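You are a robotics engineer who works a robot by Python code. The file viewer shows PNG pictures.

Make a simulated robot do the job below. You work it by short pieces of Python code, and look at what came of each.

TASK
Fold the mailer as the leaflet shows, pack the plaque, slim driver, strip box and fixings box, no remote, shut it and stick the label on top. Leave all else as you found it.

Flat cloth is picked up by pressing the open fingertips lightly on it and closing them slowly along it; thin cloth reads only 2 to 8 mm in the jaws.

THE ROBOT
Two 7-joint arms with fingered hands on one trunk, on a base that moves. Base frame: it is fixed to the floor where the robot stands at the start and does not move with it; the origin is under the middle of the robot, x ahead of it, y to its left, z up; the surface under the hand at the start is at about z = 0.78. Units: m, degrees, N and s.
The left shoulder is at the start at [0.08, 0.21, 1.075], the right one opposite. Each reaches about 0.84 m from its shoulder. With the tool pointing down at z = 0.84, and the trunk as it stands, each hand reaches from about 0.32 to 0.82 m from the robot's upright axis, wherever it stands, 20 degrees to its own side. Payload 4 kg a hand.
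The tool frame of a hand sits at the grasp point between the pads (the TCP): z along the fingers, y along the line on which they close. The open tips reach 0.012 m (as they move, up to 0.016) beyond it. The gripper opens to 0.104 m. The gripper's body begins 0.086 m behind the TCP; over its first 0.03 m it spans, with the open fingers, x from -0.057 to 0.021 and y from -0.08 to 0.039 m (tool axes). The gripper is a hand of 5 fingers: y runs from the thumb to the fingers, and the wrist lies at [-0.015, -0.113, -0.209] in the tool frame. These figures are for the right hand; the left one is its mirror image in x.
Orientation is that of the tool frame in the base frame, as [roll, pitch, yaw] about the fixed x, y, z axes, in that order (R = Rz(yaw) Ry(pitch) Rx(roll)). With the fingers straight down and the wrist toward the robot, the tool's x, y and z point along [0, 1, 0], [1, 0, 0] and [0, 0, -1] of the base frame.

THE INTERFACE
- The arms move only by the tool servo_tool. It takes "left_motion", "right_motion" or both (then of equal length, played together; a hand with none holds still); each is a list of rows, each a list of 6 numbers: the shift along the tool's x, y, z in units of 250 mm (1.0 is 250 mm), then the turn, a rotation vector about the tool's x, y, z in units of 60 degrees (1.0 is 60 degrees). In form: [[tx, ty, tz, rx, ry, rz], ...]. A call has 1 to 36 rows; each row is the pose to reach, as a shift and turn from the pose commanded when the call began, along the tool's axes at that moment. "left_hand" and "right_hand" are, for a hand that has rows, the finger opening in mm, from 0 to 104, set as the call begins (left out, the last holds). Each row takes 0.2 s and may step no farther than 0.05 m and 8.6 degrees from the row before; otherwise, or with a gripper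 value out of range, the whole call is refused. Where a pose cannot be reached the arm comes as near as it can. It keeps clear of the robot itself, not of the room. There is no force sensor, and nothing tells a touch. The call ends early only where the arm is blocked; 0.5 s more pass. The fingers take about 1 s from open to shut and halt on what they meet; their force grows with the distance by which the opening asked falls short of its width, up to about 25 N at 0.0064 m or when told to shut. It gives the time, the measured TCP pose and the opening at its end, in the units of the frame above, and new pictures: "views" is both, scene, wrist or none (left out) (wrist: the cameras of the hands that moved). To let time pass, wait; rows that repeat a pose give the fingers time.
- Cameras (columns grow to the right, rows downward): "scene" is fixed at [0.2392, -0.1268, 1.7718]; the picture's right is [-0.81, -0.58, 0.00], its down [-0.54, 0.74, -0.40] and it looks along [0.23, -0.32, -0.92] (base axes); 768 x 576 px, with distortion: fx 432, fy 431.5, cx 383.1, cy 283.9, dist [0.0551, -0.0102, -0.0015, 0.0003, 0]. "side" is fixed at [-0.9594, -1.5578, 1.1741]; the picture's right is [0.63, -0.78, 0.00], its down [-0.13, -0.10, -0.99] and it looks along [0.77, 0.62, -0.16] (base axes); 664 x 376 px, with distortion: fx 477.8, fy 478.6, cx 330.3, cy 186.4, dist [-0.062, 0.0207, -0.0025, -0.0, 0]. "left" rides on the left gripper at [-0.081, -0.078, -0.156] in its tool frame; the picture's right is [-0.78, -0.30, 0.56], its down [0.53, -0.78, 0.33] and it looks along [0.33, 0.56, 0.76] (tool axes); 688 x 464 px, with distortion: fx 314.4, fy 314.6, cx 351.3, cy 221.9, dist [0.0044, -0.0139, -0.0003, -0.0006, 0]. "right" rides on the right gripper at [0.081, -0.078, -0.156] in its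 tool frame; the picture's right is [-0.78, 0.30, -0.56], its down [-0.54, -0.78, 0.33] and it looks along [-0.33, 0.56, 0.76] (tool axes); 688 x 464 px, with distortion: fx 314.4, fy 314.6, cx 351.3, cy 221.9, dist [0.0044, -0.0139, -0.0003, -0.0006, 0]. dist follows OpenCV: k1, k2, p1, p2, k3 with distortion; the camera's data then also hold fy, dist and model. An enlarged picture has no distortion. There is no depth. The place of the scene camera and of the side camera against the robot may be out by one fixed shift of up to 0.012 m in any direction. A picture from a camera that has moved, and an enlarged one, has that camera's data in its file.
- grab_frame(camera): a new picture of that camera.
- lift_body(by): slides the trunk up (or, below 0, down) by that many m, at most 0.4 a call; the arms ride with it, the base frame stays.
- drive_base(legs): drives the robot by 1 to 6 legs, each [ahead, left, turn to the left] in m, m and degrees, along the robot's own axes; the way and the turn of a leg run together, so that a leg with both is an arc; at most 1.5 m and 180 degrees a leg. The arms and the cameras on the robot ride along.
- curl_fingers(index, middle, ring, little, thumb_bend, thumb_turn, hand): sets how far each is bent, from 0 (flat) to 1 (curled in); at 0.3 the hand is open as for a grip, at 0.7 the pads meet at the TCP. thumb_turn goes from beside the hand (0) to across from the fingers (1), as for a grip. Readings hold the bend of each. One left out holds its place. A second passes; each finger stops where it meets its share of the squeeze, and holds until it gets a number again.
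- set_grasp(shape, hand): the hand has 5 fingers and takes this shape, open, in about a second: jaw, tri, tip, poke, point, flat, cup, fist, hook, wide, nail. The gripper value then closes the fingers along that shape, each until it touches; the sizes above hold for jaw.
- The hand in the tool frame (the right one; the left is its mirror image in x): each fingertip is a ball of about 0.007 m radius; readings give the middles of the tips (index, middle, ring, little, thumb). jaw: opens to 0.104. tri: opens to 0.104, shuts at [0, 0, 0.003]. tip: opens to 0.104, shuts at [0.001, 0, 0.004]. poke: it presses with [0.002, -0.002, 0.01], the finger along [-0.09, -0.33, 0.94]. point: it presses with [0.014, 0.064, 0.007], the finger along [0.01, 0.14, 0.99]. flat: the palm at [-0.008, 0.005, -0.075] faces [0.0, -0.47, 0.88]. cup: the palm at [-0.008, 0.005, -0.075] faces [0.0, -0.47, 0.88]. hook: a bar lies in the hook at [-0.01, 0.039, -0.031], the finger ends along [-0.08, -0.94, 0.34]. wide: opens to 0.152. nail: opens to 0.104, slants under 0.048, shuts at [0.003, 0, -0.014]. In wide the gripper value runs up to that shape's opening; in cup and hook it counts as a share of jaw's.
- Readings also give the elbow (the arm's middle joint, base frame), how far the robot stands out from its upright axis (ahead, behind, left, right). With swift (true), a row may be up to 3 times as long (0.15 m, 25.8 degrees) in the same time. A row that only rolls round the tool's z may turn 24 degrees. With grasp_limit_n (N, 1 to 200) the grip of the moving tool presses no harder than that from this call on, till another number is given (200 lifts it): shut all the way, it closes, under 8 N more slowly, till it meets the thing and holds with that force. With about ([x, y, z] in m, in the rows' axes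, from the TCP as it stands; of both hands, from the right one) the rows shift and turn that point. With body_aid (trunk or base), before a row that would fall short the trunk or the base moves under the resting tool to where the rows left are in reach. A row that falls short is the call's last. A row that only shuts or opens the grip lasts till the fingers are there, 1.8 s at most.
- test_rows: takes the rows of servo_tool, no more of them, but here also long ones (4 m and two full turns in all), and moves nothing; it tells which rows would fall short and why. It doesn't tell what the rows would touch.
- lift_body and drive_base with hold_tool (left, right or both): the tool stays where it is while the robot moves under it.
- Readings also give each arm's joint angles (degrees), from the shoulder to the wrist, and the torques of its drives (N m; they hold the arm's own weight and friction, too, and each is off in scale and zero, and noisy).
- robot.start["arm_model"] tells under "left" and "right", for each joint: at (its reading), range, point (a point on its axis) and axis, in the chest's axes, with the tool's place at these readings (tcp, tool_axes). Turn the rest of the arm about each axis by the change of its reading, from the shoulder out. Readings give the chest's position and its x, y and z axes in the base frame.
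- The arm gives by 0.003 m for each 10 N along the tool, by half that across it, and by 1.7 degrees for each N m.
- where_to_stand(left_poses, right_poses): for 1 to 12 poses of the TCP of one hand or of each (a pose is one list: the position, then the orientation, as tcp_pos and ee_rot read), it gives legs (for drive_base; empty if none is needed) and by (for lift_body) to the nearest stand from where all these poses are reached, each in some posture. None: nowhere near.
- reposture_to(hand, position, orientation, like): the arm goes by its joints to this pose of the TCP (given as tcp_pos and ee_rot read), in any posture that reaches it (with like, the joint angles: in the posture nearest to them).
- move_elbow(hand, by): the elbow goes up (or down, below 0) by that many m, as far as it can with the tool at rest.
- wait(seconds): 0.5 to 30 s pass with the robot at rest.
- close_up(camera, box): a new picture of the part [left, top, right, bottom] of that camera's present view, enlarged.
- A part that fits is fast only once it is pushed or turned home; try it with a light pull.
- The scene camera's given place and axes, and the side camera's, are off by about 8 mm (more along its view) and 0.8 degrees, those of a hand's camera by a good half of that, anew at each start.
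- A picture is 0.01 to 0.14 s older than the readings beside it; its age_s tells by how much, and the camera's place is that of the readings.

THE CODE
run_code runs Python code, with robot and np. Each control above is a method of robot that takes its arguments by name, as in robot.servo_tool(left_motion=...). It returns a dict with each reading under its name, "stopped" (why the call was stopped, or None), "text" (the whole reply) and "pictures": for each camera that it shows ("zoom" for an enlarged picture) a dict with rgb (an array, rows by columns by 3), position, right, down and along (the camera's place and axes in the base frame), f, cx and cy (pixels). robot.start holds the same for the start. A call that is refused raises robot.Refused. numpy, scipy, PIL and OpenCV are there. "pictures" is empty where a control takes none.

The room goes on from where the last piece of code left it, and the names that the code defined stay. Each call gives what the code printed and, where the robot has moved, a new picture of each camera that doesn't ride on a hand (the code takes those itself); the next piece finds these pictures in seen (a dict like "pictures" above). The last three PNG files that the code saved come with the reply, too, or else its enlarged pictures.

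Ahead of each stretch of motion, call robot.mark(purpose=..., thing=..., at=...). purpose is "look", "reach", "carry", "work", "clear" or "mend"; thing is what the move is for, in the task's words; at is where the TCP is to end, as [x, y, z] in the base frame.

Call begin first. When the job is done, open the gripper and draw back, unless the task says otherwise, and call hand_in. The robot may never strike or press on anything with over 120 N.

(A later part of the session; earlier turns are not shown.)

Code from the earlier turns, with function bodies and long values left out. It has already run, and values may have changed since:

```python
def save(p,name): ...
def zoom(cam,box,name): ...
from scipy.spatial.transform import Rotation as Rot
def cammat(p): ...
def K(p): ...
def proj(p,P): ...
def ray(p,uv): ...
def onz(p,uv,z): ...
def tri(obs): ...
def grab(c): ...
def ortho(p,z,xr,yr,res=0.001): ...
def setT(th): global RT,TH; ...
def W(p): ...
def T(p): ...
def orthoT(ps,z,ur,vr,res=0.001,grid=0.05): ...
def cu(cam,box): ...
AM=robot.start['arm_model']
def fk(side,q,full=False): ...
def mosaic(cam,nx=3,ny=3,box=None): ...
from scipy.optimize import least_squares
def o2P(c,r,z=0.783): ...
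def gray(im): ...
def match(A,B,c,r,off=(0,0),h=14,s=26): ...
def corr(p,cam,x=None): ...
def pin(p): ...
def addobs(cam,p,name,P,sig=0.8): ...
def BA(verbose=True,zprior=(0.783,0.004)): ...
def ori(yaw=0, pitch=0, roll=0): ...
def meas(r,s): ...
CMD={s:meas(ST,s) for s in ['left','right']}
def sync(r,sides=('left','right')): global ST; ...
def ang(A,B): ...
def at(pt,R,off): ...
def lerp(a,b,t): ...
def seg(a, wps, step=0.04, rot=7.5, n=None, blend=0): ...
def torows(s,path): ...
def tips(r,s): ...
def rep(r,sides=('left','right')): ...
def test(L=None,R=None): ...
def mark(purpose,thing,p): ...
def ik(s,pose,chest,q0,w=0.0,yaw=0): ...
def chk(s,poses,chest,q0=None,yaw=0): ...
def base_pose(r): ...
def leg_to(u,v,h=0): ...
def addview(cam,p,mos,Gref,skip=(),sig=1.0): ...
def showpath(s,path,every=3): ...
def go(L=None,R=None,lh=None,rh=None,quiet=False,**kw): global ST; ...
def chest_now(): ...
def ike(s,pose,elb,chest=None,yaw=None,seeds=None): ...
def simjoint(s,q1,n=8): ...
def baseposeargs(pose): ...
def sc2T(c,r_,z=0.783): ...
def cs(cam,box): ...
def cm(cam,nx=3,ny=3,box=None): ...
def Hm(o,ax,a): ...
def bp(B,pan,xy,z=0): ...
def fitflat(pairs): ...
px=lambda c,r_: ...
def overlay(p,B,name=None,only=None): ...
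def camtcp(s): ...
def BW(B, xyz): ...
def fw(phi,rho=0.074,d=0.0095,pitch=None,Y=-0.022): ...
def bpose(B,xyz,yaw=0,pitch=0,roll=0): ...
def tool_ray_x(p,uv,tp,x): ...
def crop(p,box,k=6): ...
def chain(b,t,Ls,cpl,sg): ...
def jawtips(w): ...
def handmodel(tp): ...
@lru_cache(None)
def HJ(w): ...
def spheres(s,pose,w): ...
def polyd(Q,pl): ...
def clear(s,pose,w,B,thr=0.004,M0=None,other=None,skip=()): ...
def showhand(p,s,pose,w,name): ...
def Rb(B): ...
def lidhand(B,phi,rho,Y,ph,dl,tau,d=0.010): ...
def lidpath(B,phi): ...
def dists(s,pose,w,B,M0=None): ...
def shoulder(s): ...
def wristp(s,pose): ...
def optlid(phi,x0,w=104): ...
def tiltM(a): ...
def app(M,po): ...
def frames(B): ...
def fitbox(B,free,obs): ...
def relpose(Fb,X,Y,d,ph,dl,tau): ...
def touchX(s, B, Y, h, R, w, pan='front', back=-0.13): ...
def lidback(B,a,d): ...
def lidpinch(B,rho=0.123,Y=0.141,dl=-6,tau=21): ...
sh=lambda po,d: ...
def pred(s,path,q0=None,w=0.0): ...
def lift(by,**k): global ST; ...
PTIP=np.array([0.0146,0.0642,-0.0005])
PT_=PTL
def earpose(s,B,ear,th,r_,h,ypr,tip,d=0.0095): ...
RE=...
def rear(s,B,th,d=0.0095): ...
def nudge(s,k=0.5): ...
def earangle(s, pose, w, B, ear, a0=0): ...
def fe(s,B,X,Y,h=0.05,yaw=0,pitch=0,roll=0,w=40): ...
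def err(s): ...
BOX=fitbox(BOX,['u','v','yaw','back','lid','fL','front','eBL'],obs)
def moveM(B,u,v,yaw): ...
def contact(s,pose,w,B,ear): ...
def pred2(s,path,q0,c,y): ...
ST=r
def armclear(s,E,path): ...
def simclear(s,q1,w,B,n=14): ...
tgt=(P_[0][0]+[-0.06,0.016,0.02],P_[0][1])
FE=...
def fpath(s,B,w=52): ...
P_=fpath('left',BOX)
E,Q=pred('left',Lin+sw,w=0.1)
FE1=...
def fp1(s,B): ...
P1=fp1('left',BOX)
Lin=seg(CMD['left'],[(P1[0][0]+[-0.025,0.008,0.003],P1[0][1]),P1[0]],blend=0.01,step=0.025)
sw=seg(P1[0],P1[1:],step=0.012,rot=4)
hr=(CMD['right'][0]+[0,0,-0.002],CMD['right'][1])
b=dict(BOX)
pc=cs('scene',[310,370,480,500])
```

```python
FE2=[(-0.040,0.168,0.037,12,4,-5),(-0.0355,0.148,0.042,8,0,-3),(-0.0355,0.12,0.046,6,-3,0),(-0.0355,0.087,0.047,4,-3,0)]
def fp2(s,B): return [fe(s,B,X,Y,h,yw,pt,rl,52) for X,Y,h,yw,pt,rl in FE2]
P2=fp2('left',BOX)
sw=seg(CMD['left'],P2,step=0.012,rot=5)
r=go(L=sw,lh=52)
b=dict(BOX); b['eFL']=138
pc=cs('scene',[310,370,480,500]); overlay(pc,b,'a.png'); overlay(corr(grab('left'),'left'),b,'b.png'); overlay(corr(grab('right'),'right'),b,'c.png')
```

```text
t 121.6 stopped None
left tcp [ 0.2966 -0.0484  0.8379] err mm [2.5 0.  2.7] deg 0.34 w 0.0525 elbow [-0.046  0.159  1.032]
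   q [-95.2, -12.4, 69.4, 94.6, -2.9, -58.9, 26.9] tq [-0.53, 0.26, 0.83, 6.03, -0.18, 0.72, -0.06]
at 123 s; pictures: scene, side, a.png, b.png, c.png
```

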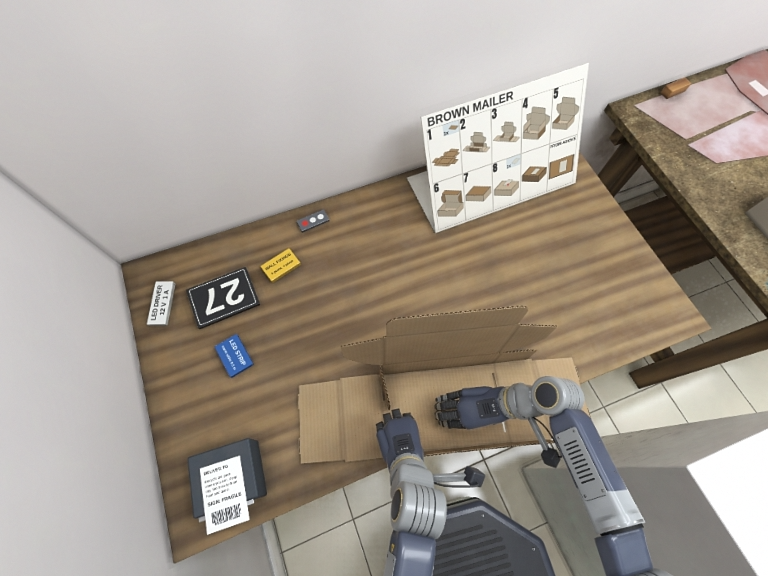

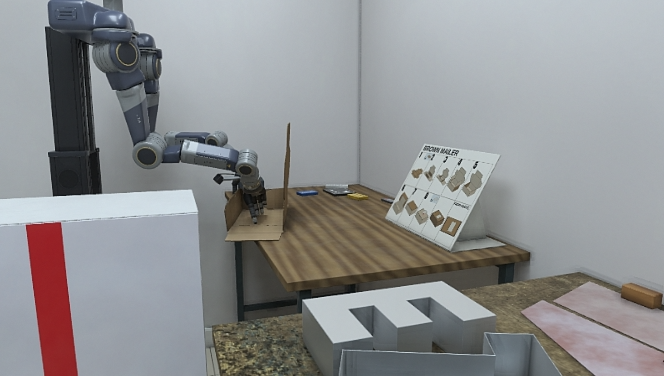

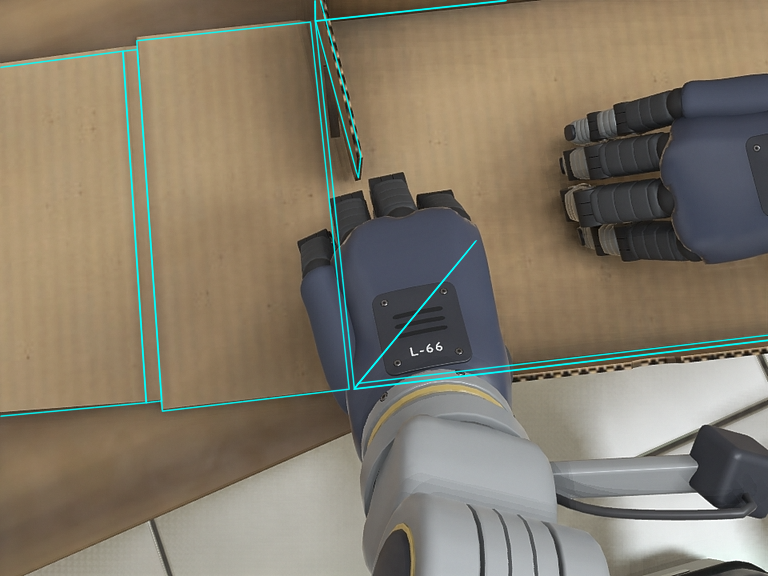

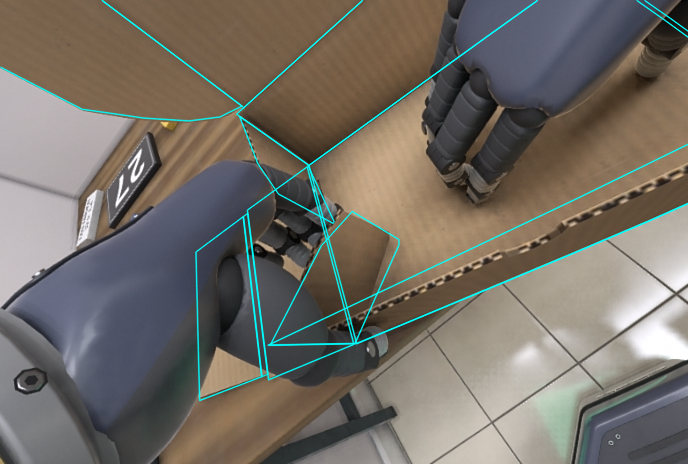

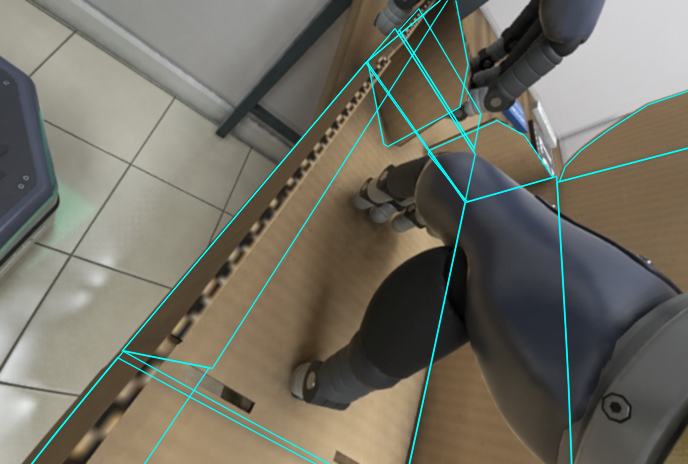

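```python
thR=np.array(ST['right_fingertips'][4]); pv=tips(ST,'right')[4]; print(pv)
c=CMD['right']; pvc=c[0]+c[1]@thR
R2_=c[1]@Rot.from_euler('x',-5,degrees=True).as_matrix(); piv=at(pvc+[0,0,0.0035],R2_,thR)
def rotM(p,a):
    R=Rot.from_euler('z',a,degrees=True).as_matrix(); M=np.eye(4); M[:3,:3]=R; M[:3,3]=p-R@p; return M
e2=fe('left',BOX,-0.037,0.083,0.047,4,-3,0,52)
Lp=[e2,e2]+[app(rotM(pv,a),e2) for a in np.linspace(0,14.5,7)[1:]]
Rp=seg(c,[piv],n=2)
M=rotM(pv,14); b=dict(BOX); cc=(M@[BOX['u'],BOX['v'],0.783,1])[:3]; b.update(u=cc[0],v=cc[1],yaw=BOX['yaw']+14,eFL=136); print(cc,clear('right',piv,96,b,0.006,other=('left',Lp[-1],52)))
test(L=Lp,R=Rp)
mark('carry','mailer',Lp[-1][0])
r=go(L=Lp,R=Rp)
pc=cs('scene',[280,280,600,520]); pa=cs('side',[195,105,405,255]); overlay(pc,b,'a.png'); overlay(pa,b,'b.png'); overlay(corr(grab('left'),'left'),b,'c.png')
```

```text
[ 0.29335151 -0.25431146  0.79048456]
[ 0.31032145 -0.1470767   0.783     ] indexT/base:5 thumbT/base:-4 thumbT/table:-1
every row is in reach
left fingertips at the last pose, as now bent (base frame): [[0.199, -0.2, 0.829], [0.208, -0.186, 0.83], [0.216, -0.172, 0.833], [0.226, -0.16, 0.846], [0.144, -0.162, 0.834]]
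right fingertips at the last pose, as now bent (base frame): [[0.182, -0.281, 0.803], [0.195, -0.293, 0.804], [0.208, -0.303, 0.81], [0.213, -0.314, 0.832], [0.111, -0.372, 0.792]]
t 127.2 stopped None
left tcp [ 0.2431 -0.0586  0.8352] err mm [ 2.2  0.2 -0. ] deg 0.63 w 0.0525 elbow [-0.052  0.188  1.039]
   q [-85.7, -16.4, 44.5, 100.1, -17.7, -68.3, 59.0] tq [0.36, 0.25, 0.91, 6.02, -0.61, 0.29, -0.08]
right tcp [ 0.303  -0.1998  0.7984] err mm [ 1.  -1.1  3.9] deg 0.74 w 0.1009 elbow [-0.025 -0.259  1.041]
   q [-42.4, 22.6, 53.6, 63.0, 27.0, -76.3, -108.8] tq [1.04, 8.41, -1.1, 4.82, 1.04, 0.04, -0.1]
at 127 s; pictures: scene, side, a.png, b.png, c.png
```

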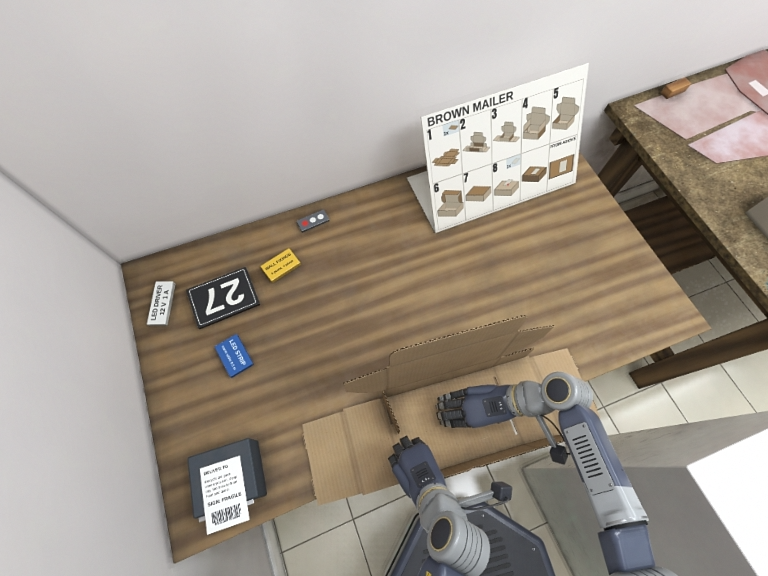

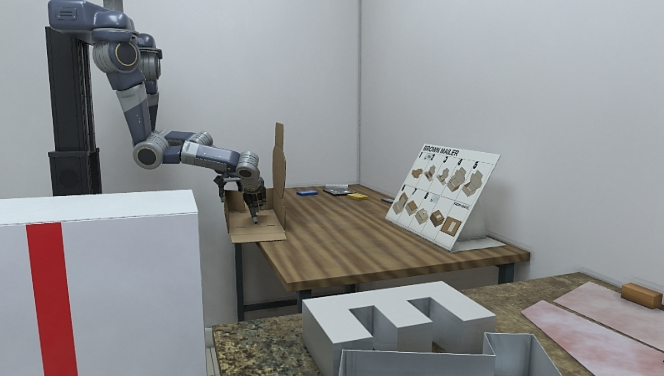

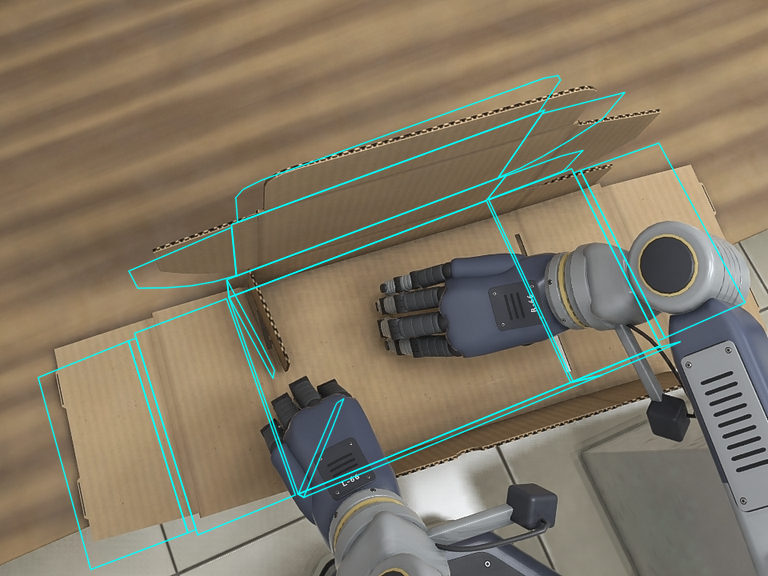

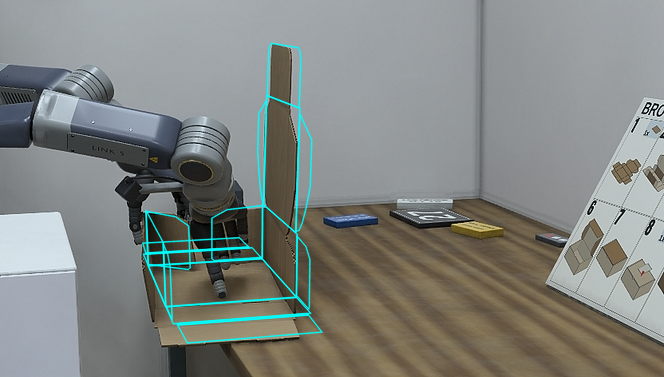

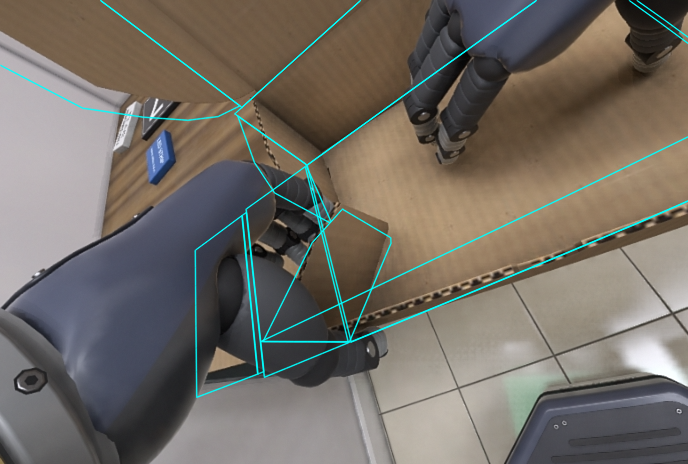

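```python
obs=[(pc,(55,349),'iL',(0.081,0.3146)),(pc,(93,540),'iL',(-0.081,0.3146)),(pc,(691,165),'iR',(0.081,-0.3146)),(pc,(152,312),'oL',(0.0875,0.2222)),(pc,(612,165),'eBR',(0.1567,-0.2124)),(pc,(660,110),'fR',(0.31,-0.2012)),(pc,(153,250),'fL',(0.31,0.2012)),(pc,(287,370),'eBL',(0.0901,0.2124)),
(pa,(299,338),'iR',(0.081,-0.3146)),(pa,(162,344),'iR',(-0.081,-0.3146)),(pa,(143,268),'eFR',(-0.1567,-0.2124))]
BOX=fitbox(b,['u','v','yaw','back','lid','front','eBL'],obs)
nudge('right',0.8)
holdR=(np.r_[CMD['right'][0][:2],0.7885],hr[1])
b=dict(BOX); b.update(front=86,eFL=92)
o1=fe('left',BOX,-0.037,0.12,0.05,4,-3,0,52); o2=fe('left',BOX,-0.040,0.158,0.06,4,-3,0,52); o3=fe('left',BOX,-0.035,0.162,0.11,0,-3,0,52)
Lp=[CMD['left']]*3+seg(CMD['left'],[o1,o2,o3],blend=0.01,step=0.02)
mark('clear','mailer front left ear',o3[0])
r=go(L=Lp,R=seg(CMD['right'],[holdR],n=2)); print(tips(r,'right').round(4))
pc=cs('scene',[280,300,600,540]); overlay(pc,b,'a.png'); overlay(corr(grab('left'),'left'),b,'b.png'); overlay(corr(grab('right'),'right'),b,'c.png')
```

```text
{'u': 0.304, 'v': -0.16, 'yaw': -6.182, 'back': 87.6556, 'lid': 0.4794, 'front': 80.7914, 'eBL': 99.4158} res mm [-0.9 -0.3 -0.3  1.8 -0.4  0.  -0.1  0.9  0.9 -0.1  1.4  0.1 -0.  -0.5
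 -0.5 -1.7  0.9 -0.4 -0.8  2.5  0.2  3.7]
t 129.4 stopped None
left tcp [0.2561 0.0159 0.899 ] err mm [1.6 1.6 0.8] deg 0.7 w 0.0525 elbow [-0.054  0.255  1.072]
   q [-84.1, -31.7, 54.8, 114.3, 3.5, -67.2, 41.8] tq [0.34, -1.94, 1.83, 5.19, -0.7, 0.54, -0.02]
right tcp [ 0.3032 -0.1985  0.7919] err mm [0.4 1.1 3.4] deg 0.71 w 0.0972 elbow [-0.028 -0.256  1.039]
   q [-44.1, 22.7, 51.8, 63.2, 22.2, -73.5, -104.4] tq [1.04, 6.71, -0.96, 3.83, 0.25, 0.28, -0.05]
[[ 0.3071 -0.1387  0.7897]
 [ 0.3236 -0.1415  0.7912]
 [ 0.3405 -0.1433  0.7975]
 [ 0.351  -0.1482  0.8186]
 [ 0.2945 -0.2572  0.7894]]
at 130 s; pictures: scene, side, a.png, b.png, c.png
```

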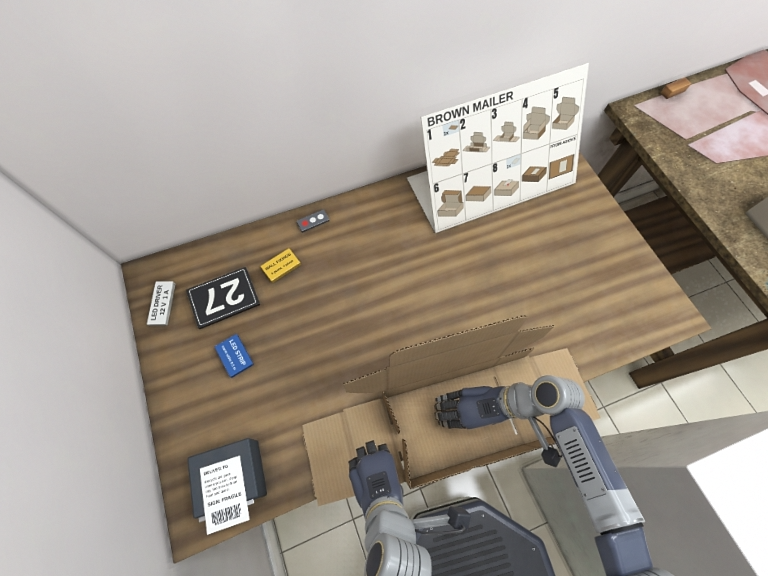

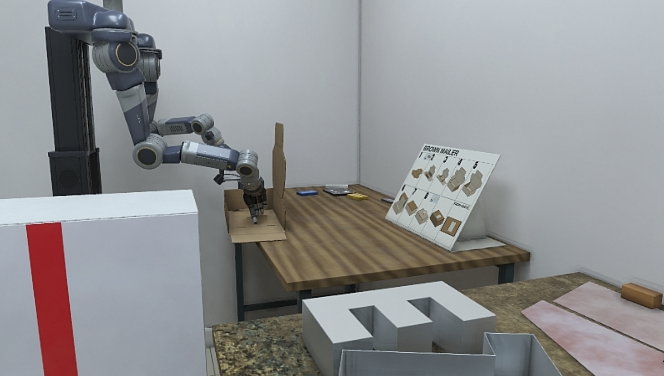

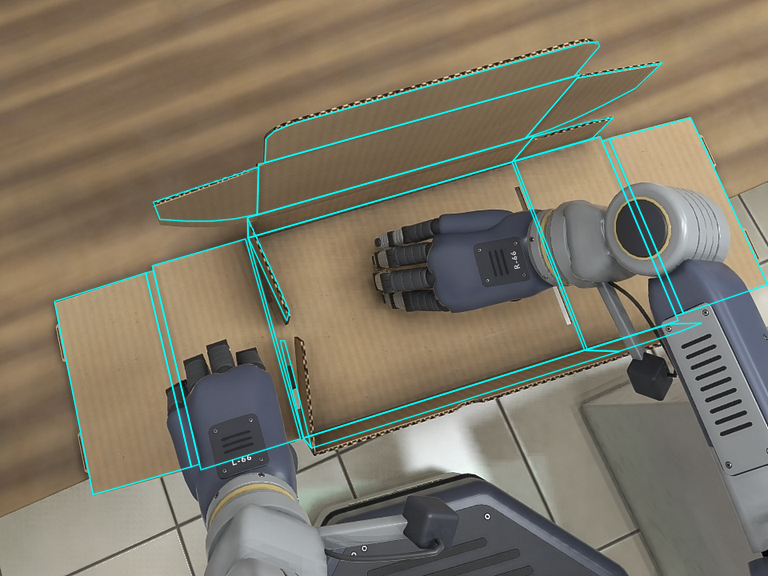

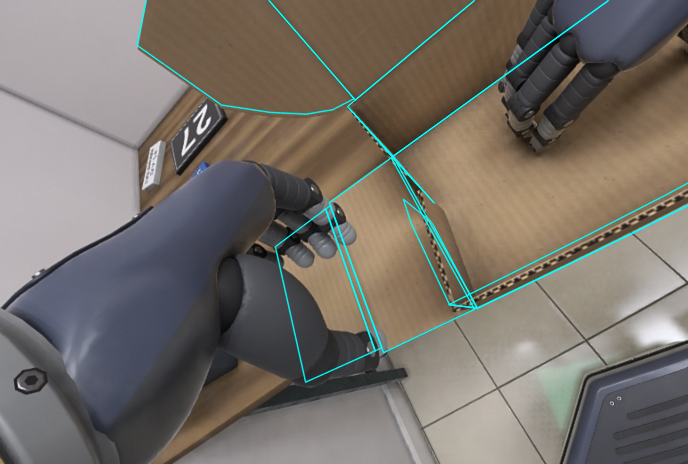

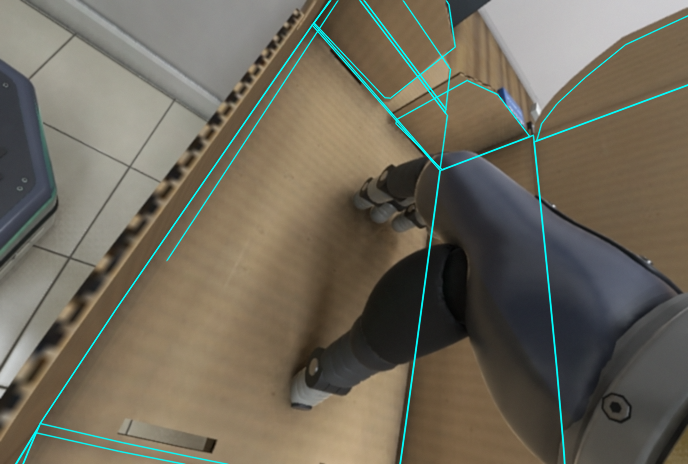

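```python
import inspect
print(BOX)
p=cm('scene',2,2,[280,280,600,520]) if False else None
zoom('scene',[280,280,600,520],'a.png'); zoom('side',[195,105,405,255],'b.png')
```

```text
{'u': 0.30397513791424535, 'v': -0.16000341861765335, 'yaw': -6.182034433683987, 'front': 80.7913951042995, 'back': 87.65563980850332, 'lid': 0.47937528663280293, 'tuck': 0, 'fL': -1.8718088962783626, 'fR': 0, 'eFL': 136, 'eFR': 0, 'eBL': 99.41577635173125, 'eBR': 0, 'oL': 0, 'oR': 0, 'sL': 0, 'sR': 0, 'iL': 0, 'iR': 0}
at 130 s; pictures: a.png, b.png
```

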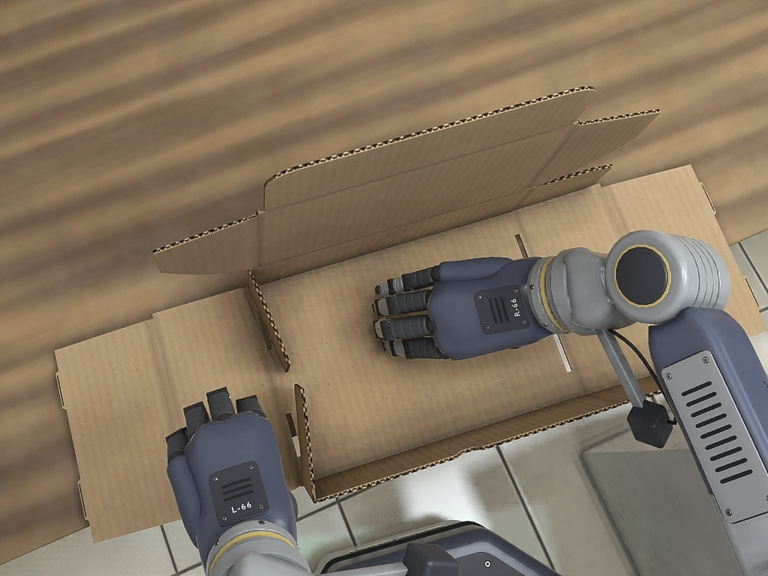

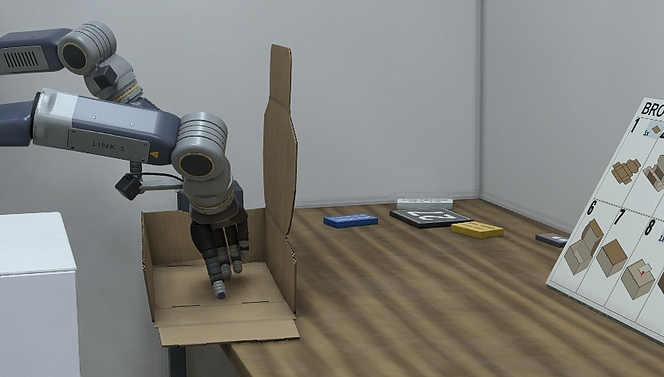

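```python
BOX['eFL']=97; BOX['front']=80
print(RE); print(FE1); print(FE2); print(PTIP)
def eul(R):
    # yaw,pitch,roll of ori()
    s=least_squares(lambda x:Rot.from_matrix(ori(*x).T@R).as_rotvec(),[np.degrees(np.arctan2(R[1,1],R[0,1])),0,0]); return s.x.round(1)
for th in [0,20,40,60,80,100,120,135,147]:
    po=rear('right',BOX,th,0.018 if th==0 else 0.0095); b=dict(BOX); b['eBR']=th
    print(th,po[0].round(3),eul(po[1]),'wrist',wristp('right',po).round(3),clear('right',po,PT_,b,0.012))
HL=bpose(BOX,[0.003,0.038,0.0],-85,0.5,10); HL=(np.r_[HL[0][:2],0.7878],HL[1])
print(HL[0],clear('left',HL,90,BOX,0.025))
print(AM['right']['range'],AM['left']['range'])
rep(ST)
```

```text
[[ 0.00e+00  6.90e-02  4.80e-02 -5.00e+00 -2.20e+01 -4.20e+01]
 [ 4.50e+01  6.80e-02  4.20e-02 -1.80e+01 -1.20e+01 -3.80e+01]
 [ 9.00e+01  6.40e-02  3.40e-02 -3.50e+01  4.00e+00 -2.40e+01]
 [ 1.25e+02  6.20e-02  3.00e-02 -4.00e+01  1.20e+01 -1.20e+01]
 [ 1.60e+02  6.20e-02  3.00e-02 -4.20e+01  1.60e+01 -4.00e+00]]
[(-0.114, 0.201, 0.032, 18, 18, 0), (-0.096, 0.201, 0.032, 18, 17, 0), (-0.078, 0.2, 0.033, 18, 16, -2), (-0.06, 0.195, 0.033, 16, 14, -5), (-0.045, 0.18, 0.035, 14, 10, -7)]
[(-0.04, 0.168, 0.037, 12, 4, -5), (-0.0355, 0.148, 0.042, 8, 0, -3), (-0.0355, 0.12, 0.046, 6, -3, 0), (-0.0355, 0.087, 0.047, 4, -3, 0)]
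[ 0.0146  0.0642 -0.0005]
0 [ 0.326 -0.38   0.845] [ -1.2 -22.   42. ] wrist [ 0.272 -0.53   1.022] indexM/eBR:11 indexT/eBR:8 thumbT/eBR:3
20 [ 0.294 -0.382  0.839] [  4.6 -17.6  40.2] wrist [ 0.244 -0.532  1.016] indexM/eBR:7 indexT/eBR:0 thumbT/eBR:5
40 [ 0.275 -0.376  0.832] [ 10.4 -13.1  38.4] wrist [ 0.226 -0.529  1.008] indexM/eBR:9 indexT/eBR:0 thumbT/eBR:8
60 [ 0.263 -0.366  0.824] [17.5 -6.7 33.3] wrist [ 0.213 -0.516  1.002] indexM/eBR:9 indexT/eBR:-1
80 [ 0.262 -0.352  0.814] [25.   0.4 27.1] wrist [ 0.204 -0.499  0.992] indexM/eBR:8 indexT/eBR:0
100 [ 0.267 -0.335  0.806] [30.2  6.3 20.6] wrist [ 0.196 -0.477  0.983] indexM/eBR:6 indexT/eBR:0
120 [ 0.278 -0.317  0.8  ] [33.1 10.9 13.7] wrist [ 0.189 -0.451  0.975] indexM/eBR:5 indexT/eBR:0
135 [ 0.289 -0.304  0.798] [34.4 13.1  9.7] wrist [ 0.188 -0.434  0.97 ] indexM/eBR:5 indexT/eBR:0
147 [ 0.3   -0.296  0.796] [35.1 14.5  7. ] wrist [ 0.191 -0.421  0.967] indexM/eBR:4 indexT/eBR:-1
[ 0.31104982 -0.12254746  0.7878    ] indexM/base:10 indexT/base:-6 middleM/base:12 middleT/base:-3 ringM/base:20 ringT/base:3 littleT/base:22 thumbM/base:14 thumbT/base:-6 thumbP/eFL:23 thumbM/eFL:20 thumbT/eFL:21 thumbM/eBL:19 thumbT/eBL:20 indexM/table:13 indexT/table:-3 middleM/table:15 middleT/table:0 ringM/table:23 ringT/table:6 littleT/table:25 thumbM/table:17 thumbT/table:-3
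[[-107.0, 107.0], [-66.0, 124.0], [-147.0, 147.0], [2.0, 147.0], [-164.0, 164.0], [-115.0, 115.0], [-172.0, 172.0]] [[-107.0, 107.0], [-66.0, 124.0], [-147.0, 147.0], [2.0, 147.0], [-164.0, 164.0], [-115.0, 115.0], [-172.0, 172.0]]
t 129.4 stopped None
left tcp [0.2561 0.0159 0.899 ] err mm [1.6 1.6 0.8] deg 0.7 w 0.0525 elbow [-0.054  0.255  1.072]
   q [-84.1, -31.7, 54.8, 114.3, 3.5, -67.2, 41.8] tq [0.34, -1.94, 1.83, 5.19, -0.7, 0.54, -0.02]
right tcp [ 0.3032 -0.1985  0.7919] err mm [0.4 1.1 3.4] deg 0.71 w 0.0972 elbow [-0.028 -0.256  1.039]
   q [-44.1, 22.7, 51.8, 63.2, 22.2, -73.5, -104.4] tq [1.04, 6.71, -0.96, 3.83, 0.25, 0.28, -0.05]
at 130 s; pictures: none, as the robot has not moved
```

```python
def bsh(po,d,B=None):
    B=B or BOX; return (po[0]+Rot.from_euler('z',B['yaw'],degrees=True).as_matrix()@np.array(d,float),po[1])
R0e=rear('right',BOX,0,0.018); pre=bsh(R0e,[0,-0.045,0.005])
A=(CMD['right'][0]+[0,-0.01,0.035],CMD['right'][1])
Bm=lerp(A,pre,0.6); Bm=(np.array([0.272,-0.385,0.862]),Bm[1])
pR=seg(CMD['right'],[A,Bm,pre],step=0.035,rot=7.5,blend=0.03)
up=(HL[0]+[0,0,0.115],HL[1]); l1=lerp(CMD['left'],up,0.55); l1=(np.array([0.272,-0.06,0.915]),l1[1])
pL=seg(CMD['left'],[l1,up,(HL[0]+[0,0,0.012],HL[1])],step=0.035,rot=7.5,blend=0.03)+[(HL[0]+[0,0,0.004],HL[1]),HL]
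print(len(pR),len(pL))
n=max(len(pR),len(pL)); pR2=pR+[pR[-1]]*(n-len(pR))
EL,QL=pred('left',pL); ER,QR=pred('right',pR2)
for i in range(n):
    print(i,'L',clear('left',pL[i],90,BOX,0.012,other=('right',pR2[i],104)),'| R',clear('right',pR2[i],104,BOX,0.012),QL[i].round(0),QR[i].round(0))
print(armclear('left',EL,pL),armclear('right',ER,pR2))
ep=[rear('right',BOX,t,0.018 if t==0 else 0.0095) for t in [0,20,40,60,80,100,120,135,147]]
E2,Q2=pred('right',ep,QR[-1][:7]); print(Q2.round(0),E2.round(2),armclear('right',E2,ep))
test(pL,pR)
```

```text
15 16
0 L  | R  [-88. -33.  57. 114.   7. -65.  36.   0.] [ -44.   22.   52.   69.   21.  -79. -101.    0.]
1 L  | R  [-92. -34.  59. 113.  11. -62.  31.   0.] [-41.  23.  54.  71.  21. -82. -96.   0.]
2 L  | R  [-96. -36.  61. 112.  15. -60.  25.   0.] [-39.  24.  56.  71.  20. -85. -92.   0.]
3 L  | R  [-100.  -39.   64.  111.   20.  -57.   20.    0.] [-36.  25.  58.  71.  19. -88. -89.   0.]
4 L  | R  [-105.  -42.   66.  110.   25.  -54.   14.    0.] [-32.  26.  59.  71.  18. -90. -85.   0.]
5 L  | R  [-107.  -40.   70.  108.   31.  -54.    2.    0.] [-29.  27.  61.  71.  16. -92. -81.   0.]
6 L  | R  [-107.  -32.   77.  105.   35.  -58.  -16.    0.] [-25.  29.  62.  70.  14. -94. -77.   0.]
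7 L  | R  [-107.  -15.   90.  103.   34.  -68.  -40.    4.] [-21.  30.  63.  69.  12. -96. -74.   0.]
8 L  | R  [-107.  -15.   90.  101.   38.  -67.  -49.   18.] [-17.  32.  64.  67.  10. -97. -69.   0.]
9 L  | R  [-107.  -15.   90.  100.   41.  -66.  -57.   32.] [-14.  34.  64.  64.   7. -97. -65.   0.]
10 L  | R middleM/eBR:11 middleT/eBR:11 [-107.  -14.   90.   97.   44.  -66.  -67.   47.] [-11.  36.  65.  61.   5. -96. -59.   0.]
11 L  | R  [-107.  -12.   90.   93.   44.  -64.  -75.   54.] [ -8.  38.  65.  57.   2. -94. -54.   0.]
12 L  | R indexT/eBR:11 [-107.  -10.   90.   87.   44.  -60.  -79.   52.] [ -5.  40.  65.  54.  -0. -92. -48.   0.]
13 L indexT/base:6 middleT/base:9 thumbT/base:6 indexT/table:9 middleT/table:12 thumbT/table:9 | R  [-107.   -9.   90.   82.   45.  -56.  -83.   53.] [ -3.  42.  66.  50.  -3. -90. -42.   0.]
14 L indexT/base:-2 middleT/base:1 ringT/base:7 thumbT/base:-2 indexT/table:1 middleT/table:4 ringT/table:10 thumbT/table:1 | R  [-107.   -9.   90.   80.   45.  -55.  -84.   53.] [  0.  44.  66.  46.  -5. -88. -36.   0.]
15 L indexM/base:10 indexT/base:-6 middleT/base:-3 ringT/base:3 thumbT/base:-6 indexT/table:-3 middleT/table:0 ringT/table:6 thumbT/table:-3 | R  [-107.   -9.   90.   80.   46.  -55.  -85.   53.] [  0.  44.  66.  46.  -5. -88. -36.   0.]
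{'crate': np.float64(0.462), 'wallL': np.float64(0.095), 'holder': np.float64(0.227), 'table': np.float64(0.168)} {'crate': np.float64(0.092), 'wallL': np.float64(0.634), 'holder': np.float64(0.538), 'table': np.float64(0.199)}
[[ -9.  41.  69.  51.  -2. -86. -32.   0.]
 [-12.  36.  70.  57.   3. -90. -41.   0.]
 [-14.  33.  70.  60.   7. -92. -49.   0.]
 [-18.  29.  70.  63.  12. -91. -59.   0.]
 [-23.  25.  71.  65.  19. -89. -69.   0.]
 [-30.  22.  72.  67.  26. -84. -77.   0.]
 [-39.  18.  75.  69.  34. -77. -81.   0.]
 [-44.  16.  76.  69.  37. -71. -83.   0.]
 [-47.  16.  76.  69.  39. -67. -85.   0.]] [[ 0.09 -0.3   1.09]
 [ 0.07 -0.3   1.08]
 [ 0.05 -0.29  1.07]
 [ 0.03 -0.28  1.06]
 [ 0.01 -0.28  1.05]
 [-0.01 -0.27  1.04]
 [-0.04 -0.27  1.04]
 [-0.05 -0.27  1.03]
 [-0.06 -0.26  1.03]] {'crate': np.float64(0.041), 'wallL': np.float64(0.643), 'holder': np.float64(0.563), 'table': np.float64(0.156)}
every row is in reach
left fingertips at the last pose, as now bent (base frame): [[0.177, -0.295, 0.784], [0.191, -0.304, 0.787], [0.203, -0.314, 0.793], [0.212, -0.322, 0.808], [0.218, -0.242, 0.785]]
right fingertips at the last pose, as now bent (base frame): [[0.092, -0.556, 0.831], [0.082, -0.562, 0.819], [0.072, -0.573, 0.81], [0.058, -0.593, 0.816], [-0.003, -0.498, 0.873]]
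at 130 s; pictures: scene, side
```

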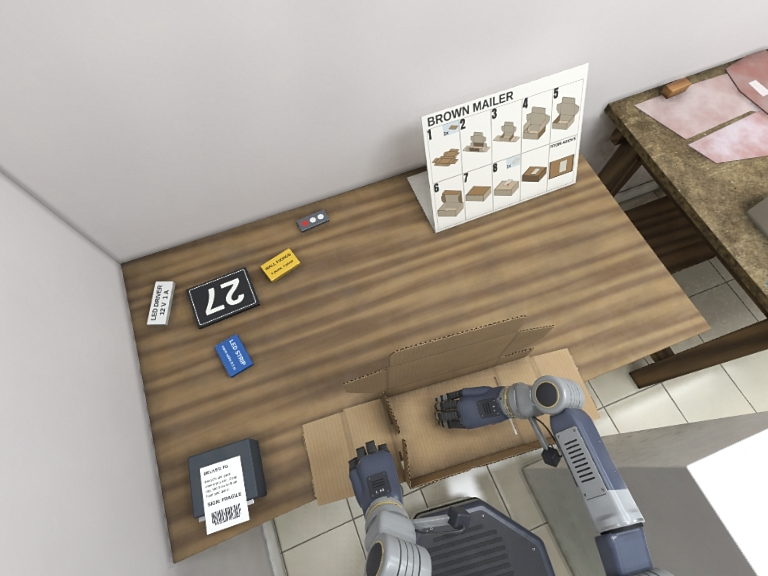

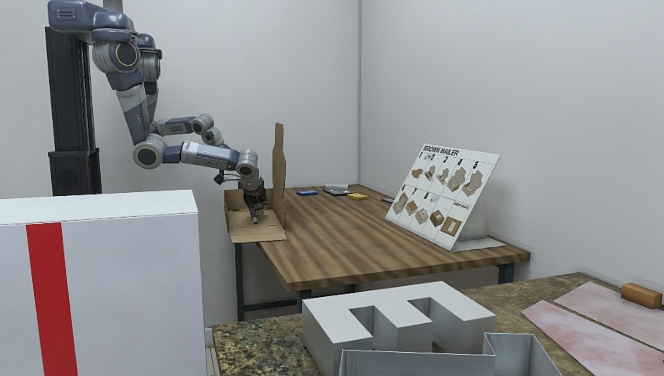

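```python
for w_ in [0.3,1.0,3]:
    EL,QL=pred('left',pL,w=w_); print(w_); print(np.c_[QL.round(0),EL.round(2)][::3])
for e in [(-0.05,0.2,1.05),(0.0,0.1,1.03),(0.0,0.25,1.1)]:
    q,er,pts=ike('left',HL,e); print(q.round(0),round(er,1),pts[3].round(2))
```

```text
0.3
[[-8.40e+01 -3.00e+01  5.60e+01  1.14e+02  6.00e+00 -6.60e+01  3.20e+01
   0.00e+00 -5.00e-02  2.50e-01  1.07e+00]
 [-8.60e+01 -2.40e+01  6.30e+01  1.11e+02  1.80e+01 -6.20e+01  1.00e+00
   0.00e+00 -5.00e-02  2.20e-01  1.05e+00]
 [-9.90e+01 -1.50e+01  8.30e+01  1.05e+02  3.00e+01 -6.70e+01 -3.20e+01
   0.00e+00 -4.00e-02  1.70e-01  1.03e+00]
 [-1.07e+02 -1.50e+01  9.00e+01  1.00e+02  4.10e+01 -6.60e+01 -5.70e+01
   3.20e+01 -3.00e-02  1.70e-01  1.03e+00]
 [-1.07e+02 -1.00e+01  9.00e+01  8.70e+01  4.40e+01 -6.00e+01 -7.90e+01
   5.20e+01 -4.00e-02  1.50e-01  1.03e+00]
 [-1.07e+02 -9.00e+00  9.00e+01  8.00e+01  4.60e+01 -5.50e+01 -8.50e+01
   5.30e+01 -4.00e-02  1.40e-01  1.03e+00]]
1.0
[[-6.90e+01 -2.10e+01  4.90e+01  1.14e+02  4.00e+00 -6.60e+01  2.00e+01
   0.00e+00 -9.00e-02  2.00e-01  1.05e+00]
 [-5.20e+01 -1.10e+01  4.10e+01  1.11e+02  1.40e+01 -6.70e+01 -1.60e+01
   0.00e+00 -9.00e-02  1.40e-01  1.03e+00]
 [-4.40e+01 -1.00e+00  3.90e+01  1.05e+02  2.30e+01 -7.40e+01 -4.60e+01
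   0.00e+00 -7.00e-02  1.00e-01  1.02e+00]
 [-3.40e+01  1.10e+01  3.20e+01  9.40e+01  2.70e+01 -8.20e+01 -7.10e+01
   0.00e+00 -2.00e-02  5.00e-02  1.03e+00]
 [-2.40e+01  1.40e+01  2.10e+01  7.60e+01  3.10e+01 -7.50e+01 -8.80e+01
   0.00e+00 -0.00e+00  5.00e-02  1.03e+00]
 [-1.90e+01  1.40e+01  1.50e+01  6.70e+01  3.40e+01 -6.70e+01 -9.30e+01
   0.00e+00  0.00e+00  6.00e-02  1.03e+00]]
3
[[-4.90e+01 -1.50e+01  3.60e+01  1.14e+02  2.00e+00 -6.70e+01  1.10e+01
   0.00e+00 -1.10e-01  1.60e-01  1.04e+00]
 [-3.40e+01 -9.00e+00  2.60e+01  1.11e+02  1.30e+01 -6.80e+01 -2.00e+01
   0.00e+00 -1.00e-01  1.20e-01  1.03e+00]
 [-3.00e+01 -0.00e+00  2.40e+01  1.05e+02  2.30e+01 -7.40e+01 -4.60e+01
   0.00e+00 -7.00e-02  9.00e-02  1.02e+00]
 [-1.00e+00  1.00e+01 -6.00e+00  9.40e+01  3.20e+01 -7.90e+01 -6.60e+01
   0.00e+00 -1.00e-02  9.00e-02  1.02e+00]
 [ 3.60e+01  2.20e+01 -6.10e+01  7.60e+01  5.00e+01 -6.20e+01 -7.30e+01
   0.00e+00  4.00e-02  1.50e-01  1.04e+00]
 [ 3.30e+01  2.10e+01 -6.00e+01  6.70e+01  5.30e+01 -5.60e+01 -7.90e+01
   0.00e+00  4.00e-02  1.50e-01  1.04e+00]]
[ 33.  21. -61.  67.  53. -56. -79.] 0.0 [0.04 0.15 1.04]
[  8.  14. -21.  67.  42. -63. -87.] 0.0 [0.01 0.1  1.03]
[ 41.  32. -84.  67.  66. -46. -72.] 0.0 [0.08 0.19 1.07]
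at 130 s; pictures: none, as the robot has not moved
```

```python
mark('reach','mailer (hold floor, right rear ear)',HL[0])
r=go(pL,pR,lh=90)
if not r['short']:
    ST=robot.set_grasp(shape='point',hand='right'); rep(ST)
print(tips(ST,'left').round(4))
ps=cs('scene',[280,280,600,520]); overlay(ps,BOX,'a.png'); pd=cs('side',[195,105,405,255]); overlay(pd,BOX,'b.png')
```

```text
t 135.2 stopped None
left tcp [ 0.3136 -0.1245  0.7934] err mm [ 2.5 -2.   5.6] deg 0.7 w 0.0889 elbow [-0.006  0.028  1.032]
   q [-35.8, 16.1, 39.1, 67.7, 29.1, -70.0, -97.1] tq [-0.37, 4.81, -1.23, 2.61, -0.25, 0.25, -0.09]
right tcp [ 0.3188 -0.4255  0.8485] err mm [-2.3 -1.1 -1.4] deg 0.4 w 0.1008 elbow [ 0.092 -0.339  1.099]
   q [-0.5, 43.1, 65.9, 47.5, -3.6, -88.4, -35.4] tq [0.73, 11.12, -1.52, 3.59, 0.93, -0.1, -0.18]
t 136.8 stopped None
left tcp [ 0.3137 -0.1242  0.7935] err mm [ 2.7 -1.6  5.7] deg 0.55 w 0.0911 elbow [-0.006  0.028  1.032]
   q [-35.8, 16.1, 39.0, 67.8, 28.9, -70.0, -97.1] tq [-0.13, 4.81, -0.89, 2.45, 0.0, 0.2, -0.05]
right tcp [ 0.3188 -0.4255  0.8486] err mm [-2.3 -1.1 -1.3] deg 0.4 w 0.0001 elbow [ 0.092 -0.339  1.099]
   q [-0.6, 43.0, 65.9, 47.5, -3.6, -88.5, -35.4] tq [1.06, 11.52, -1.83, 3.64, 0.83, -0.15, -0.17]
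[[ 0.3079 -0.1759  0.7898]
 [ 0.3245 -0.1771  0.7924]
 [ 0.3404 -0.1762  0.7987]
 [ 0.3514 -0.1753  0.8179]
 [ 0.315  -0.0708  0.7903]]
at 137 s; pictures: scene, side, a.png, b.png
```

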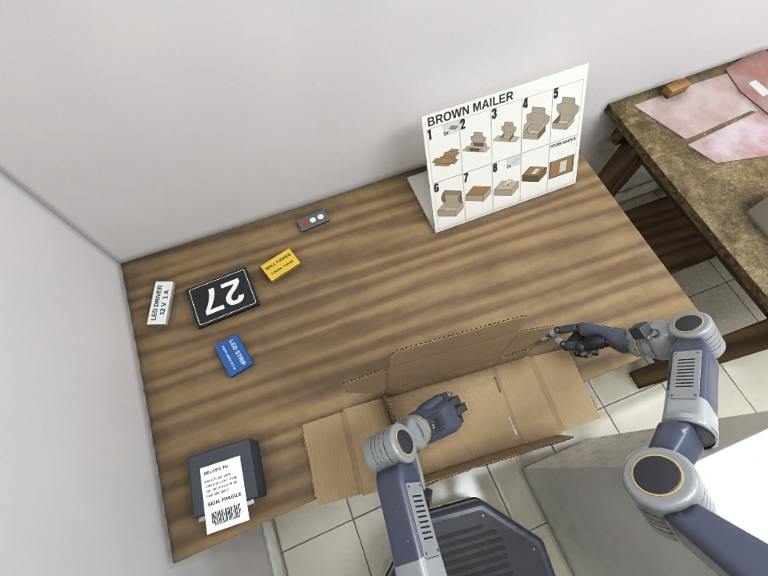

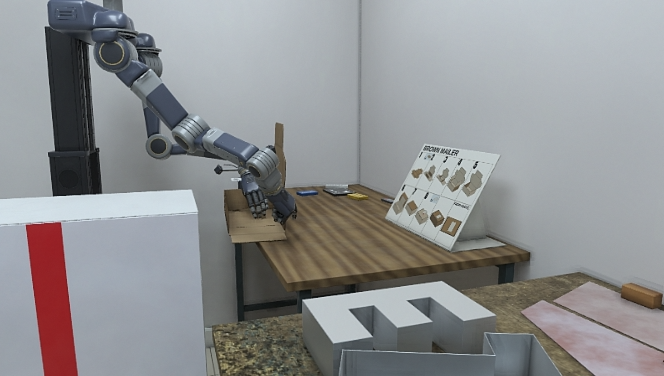

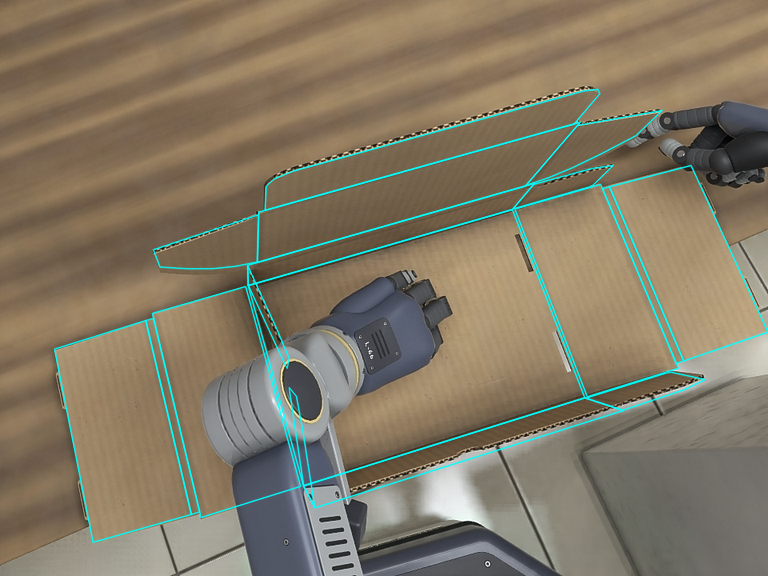

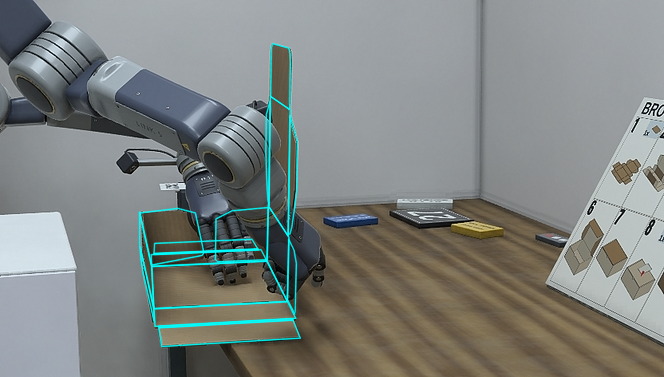

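```python
ths=[8,18,29,40,51,62,73,84,95,106,117,127,136,143,146]
p1=seg(CMD['right'],[R0e],step=0.025)+[rear('right',BOX,t) for t in ths]
for i,po in enumerate(p1):
    b=dict(BOX); b['eBR']=([0]*(len(p1)-len(ths))+ths)[i]
    c=clear('right',po,PT_,b,0.004,other=('left',CMD['left'],90),skip=('eBR',))
    if c: print(i,c)
mark('work','mailer right rear ear',p1[-1][0])
r=go(R=p1)
ps=cs('scene',[280,280,600,520]); b=dict(BOX); b['eBR']=142; overlay(ps,b,'a.png')
```

```text
t 140.8 stopped None
right tcp [ 0.2965 -0.2977  0.8004] err mm [-2.3 -1.2  3.9] deg 0.6 w 0.0959 elbow [-0.058 -0.259  1.032]
   q [-49.5, 16.6, 79.4, 70.2, 38.0, -68.8, -84.8] tq [-0.13, 6.67, -2.37, 4.83, 1.32, 0.29, -0.06]
at 141 s; pictures: scene, side, a.png
```

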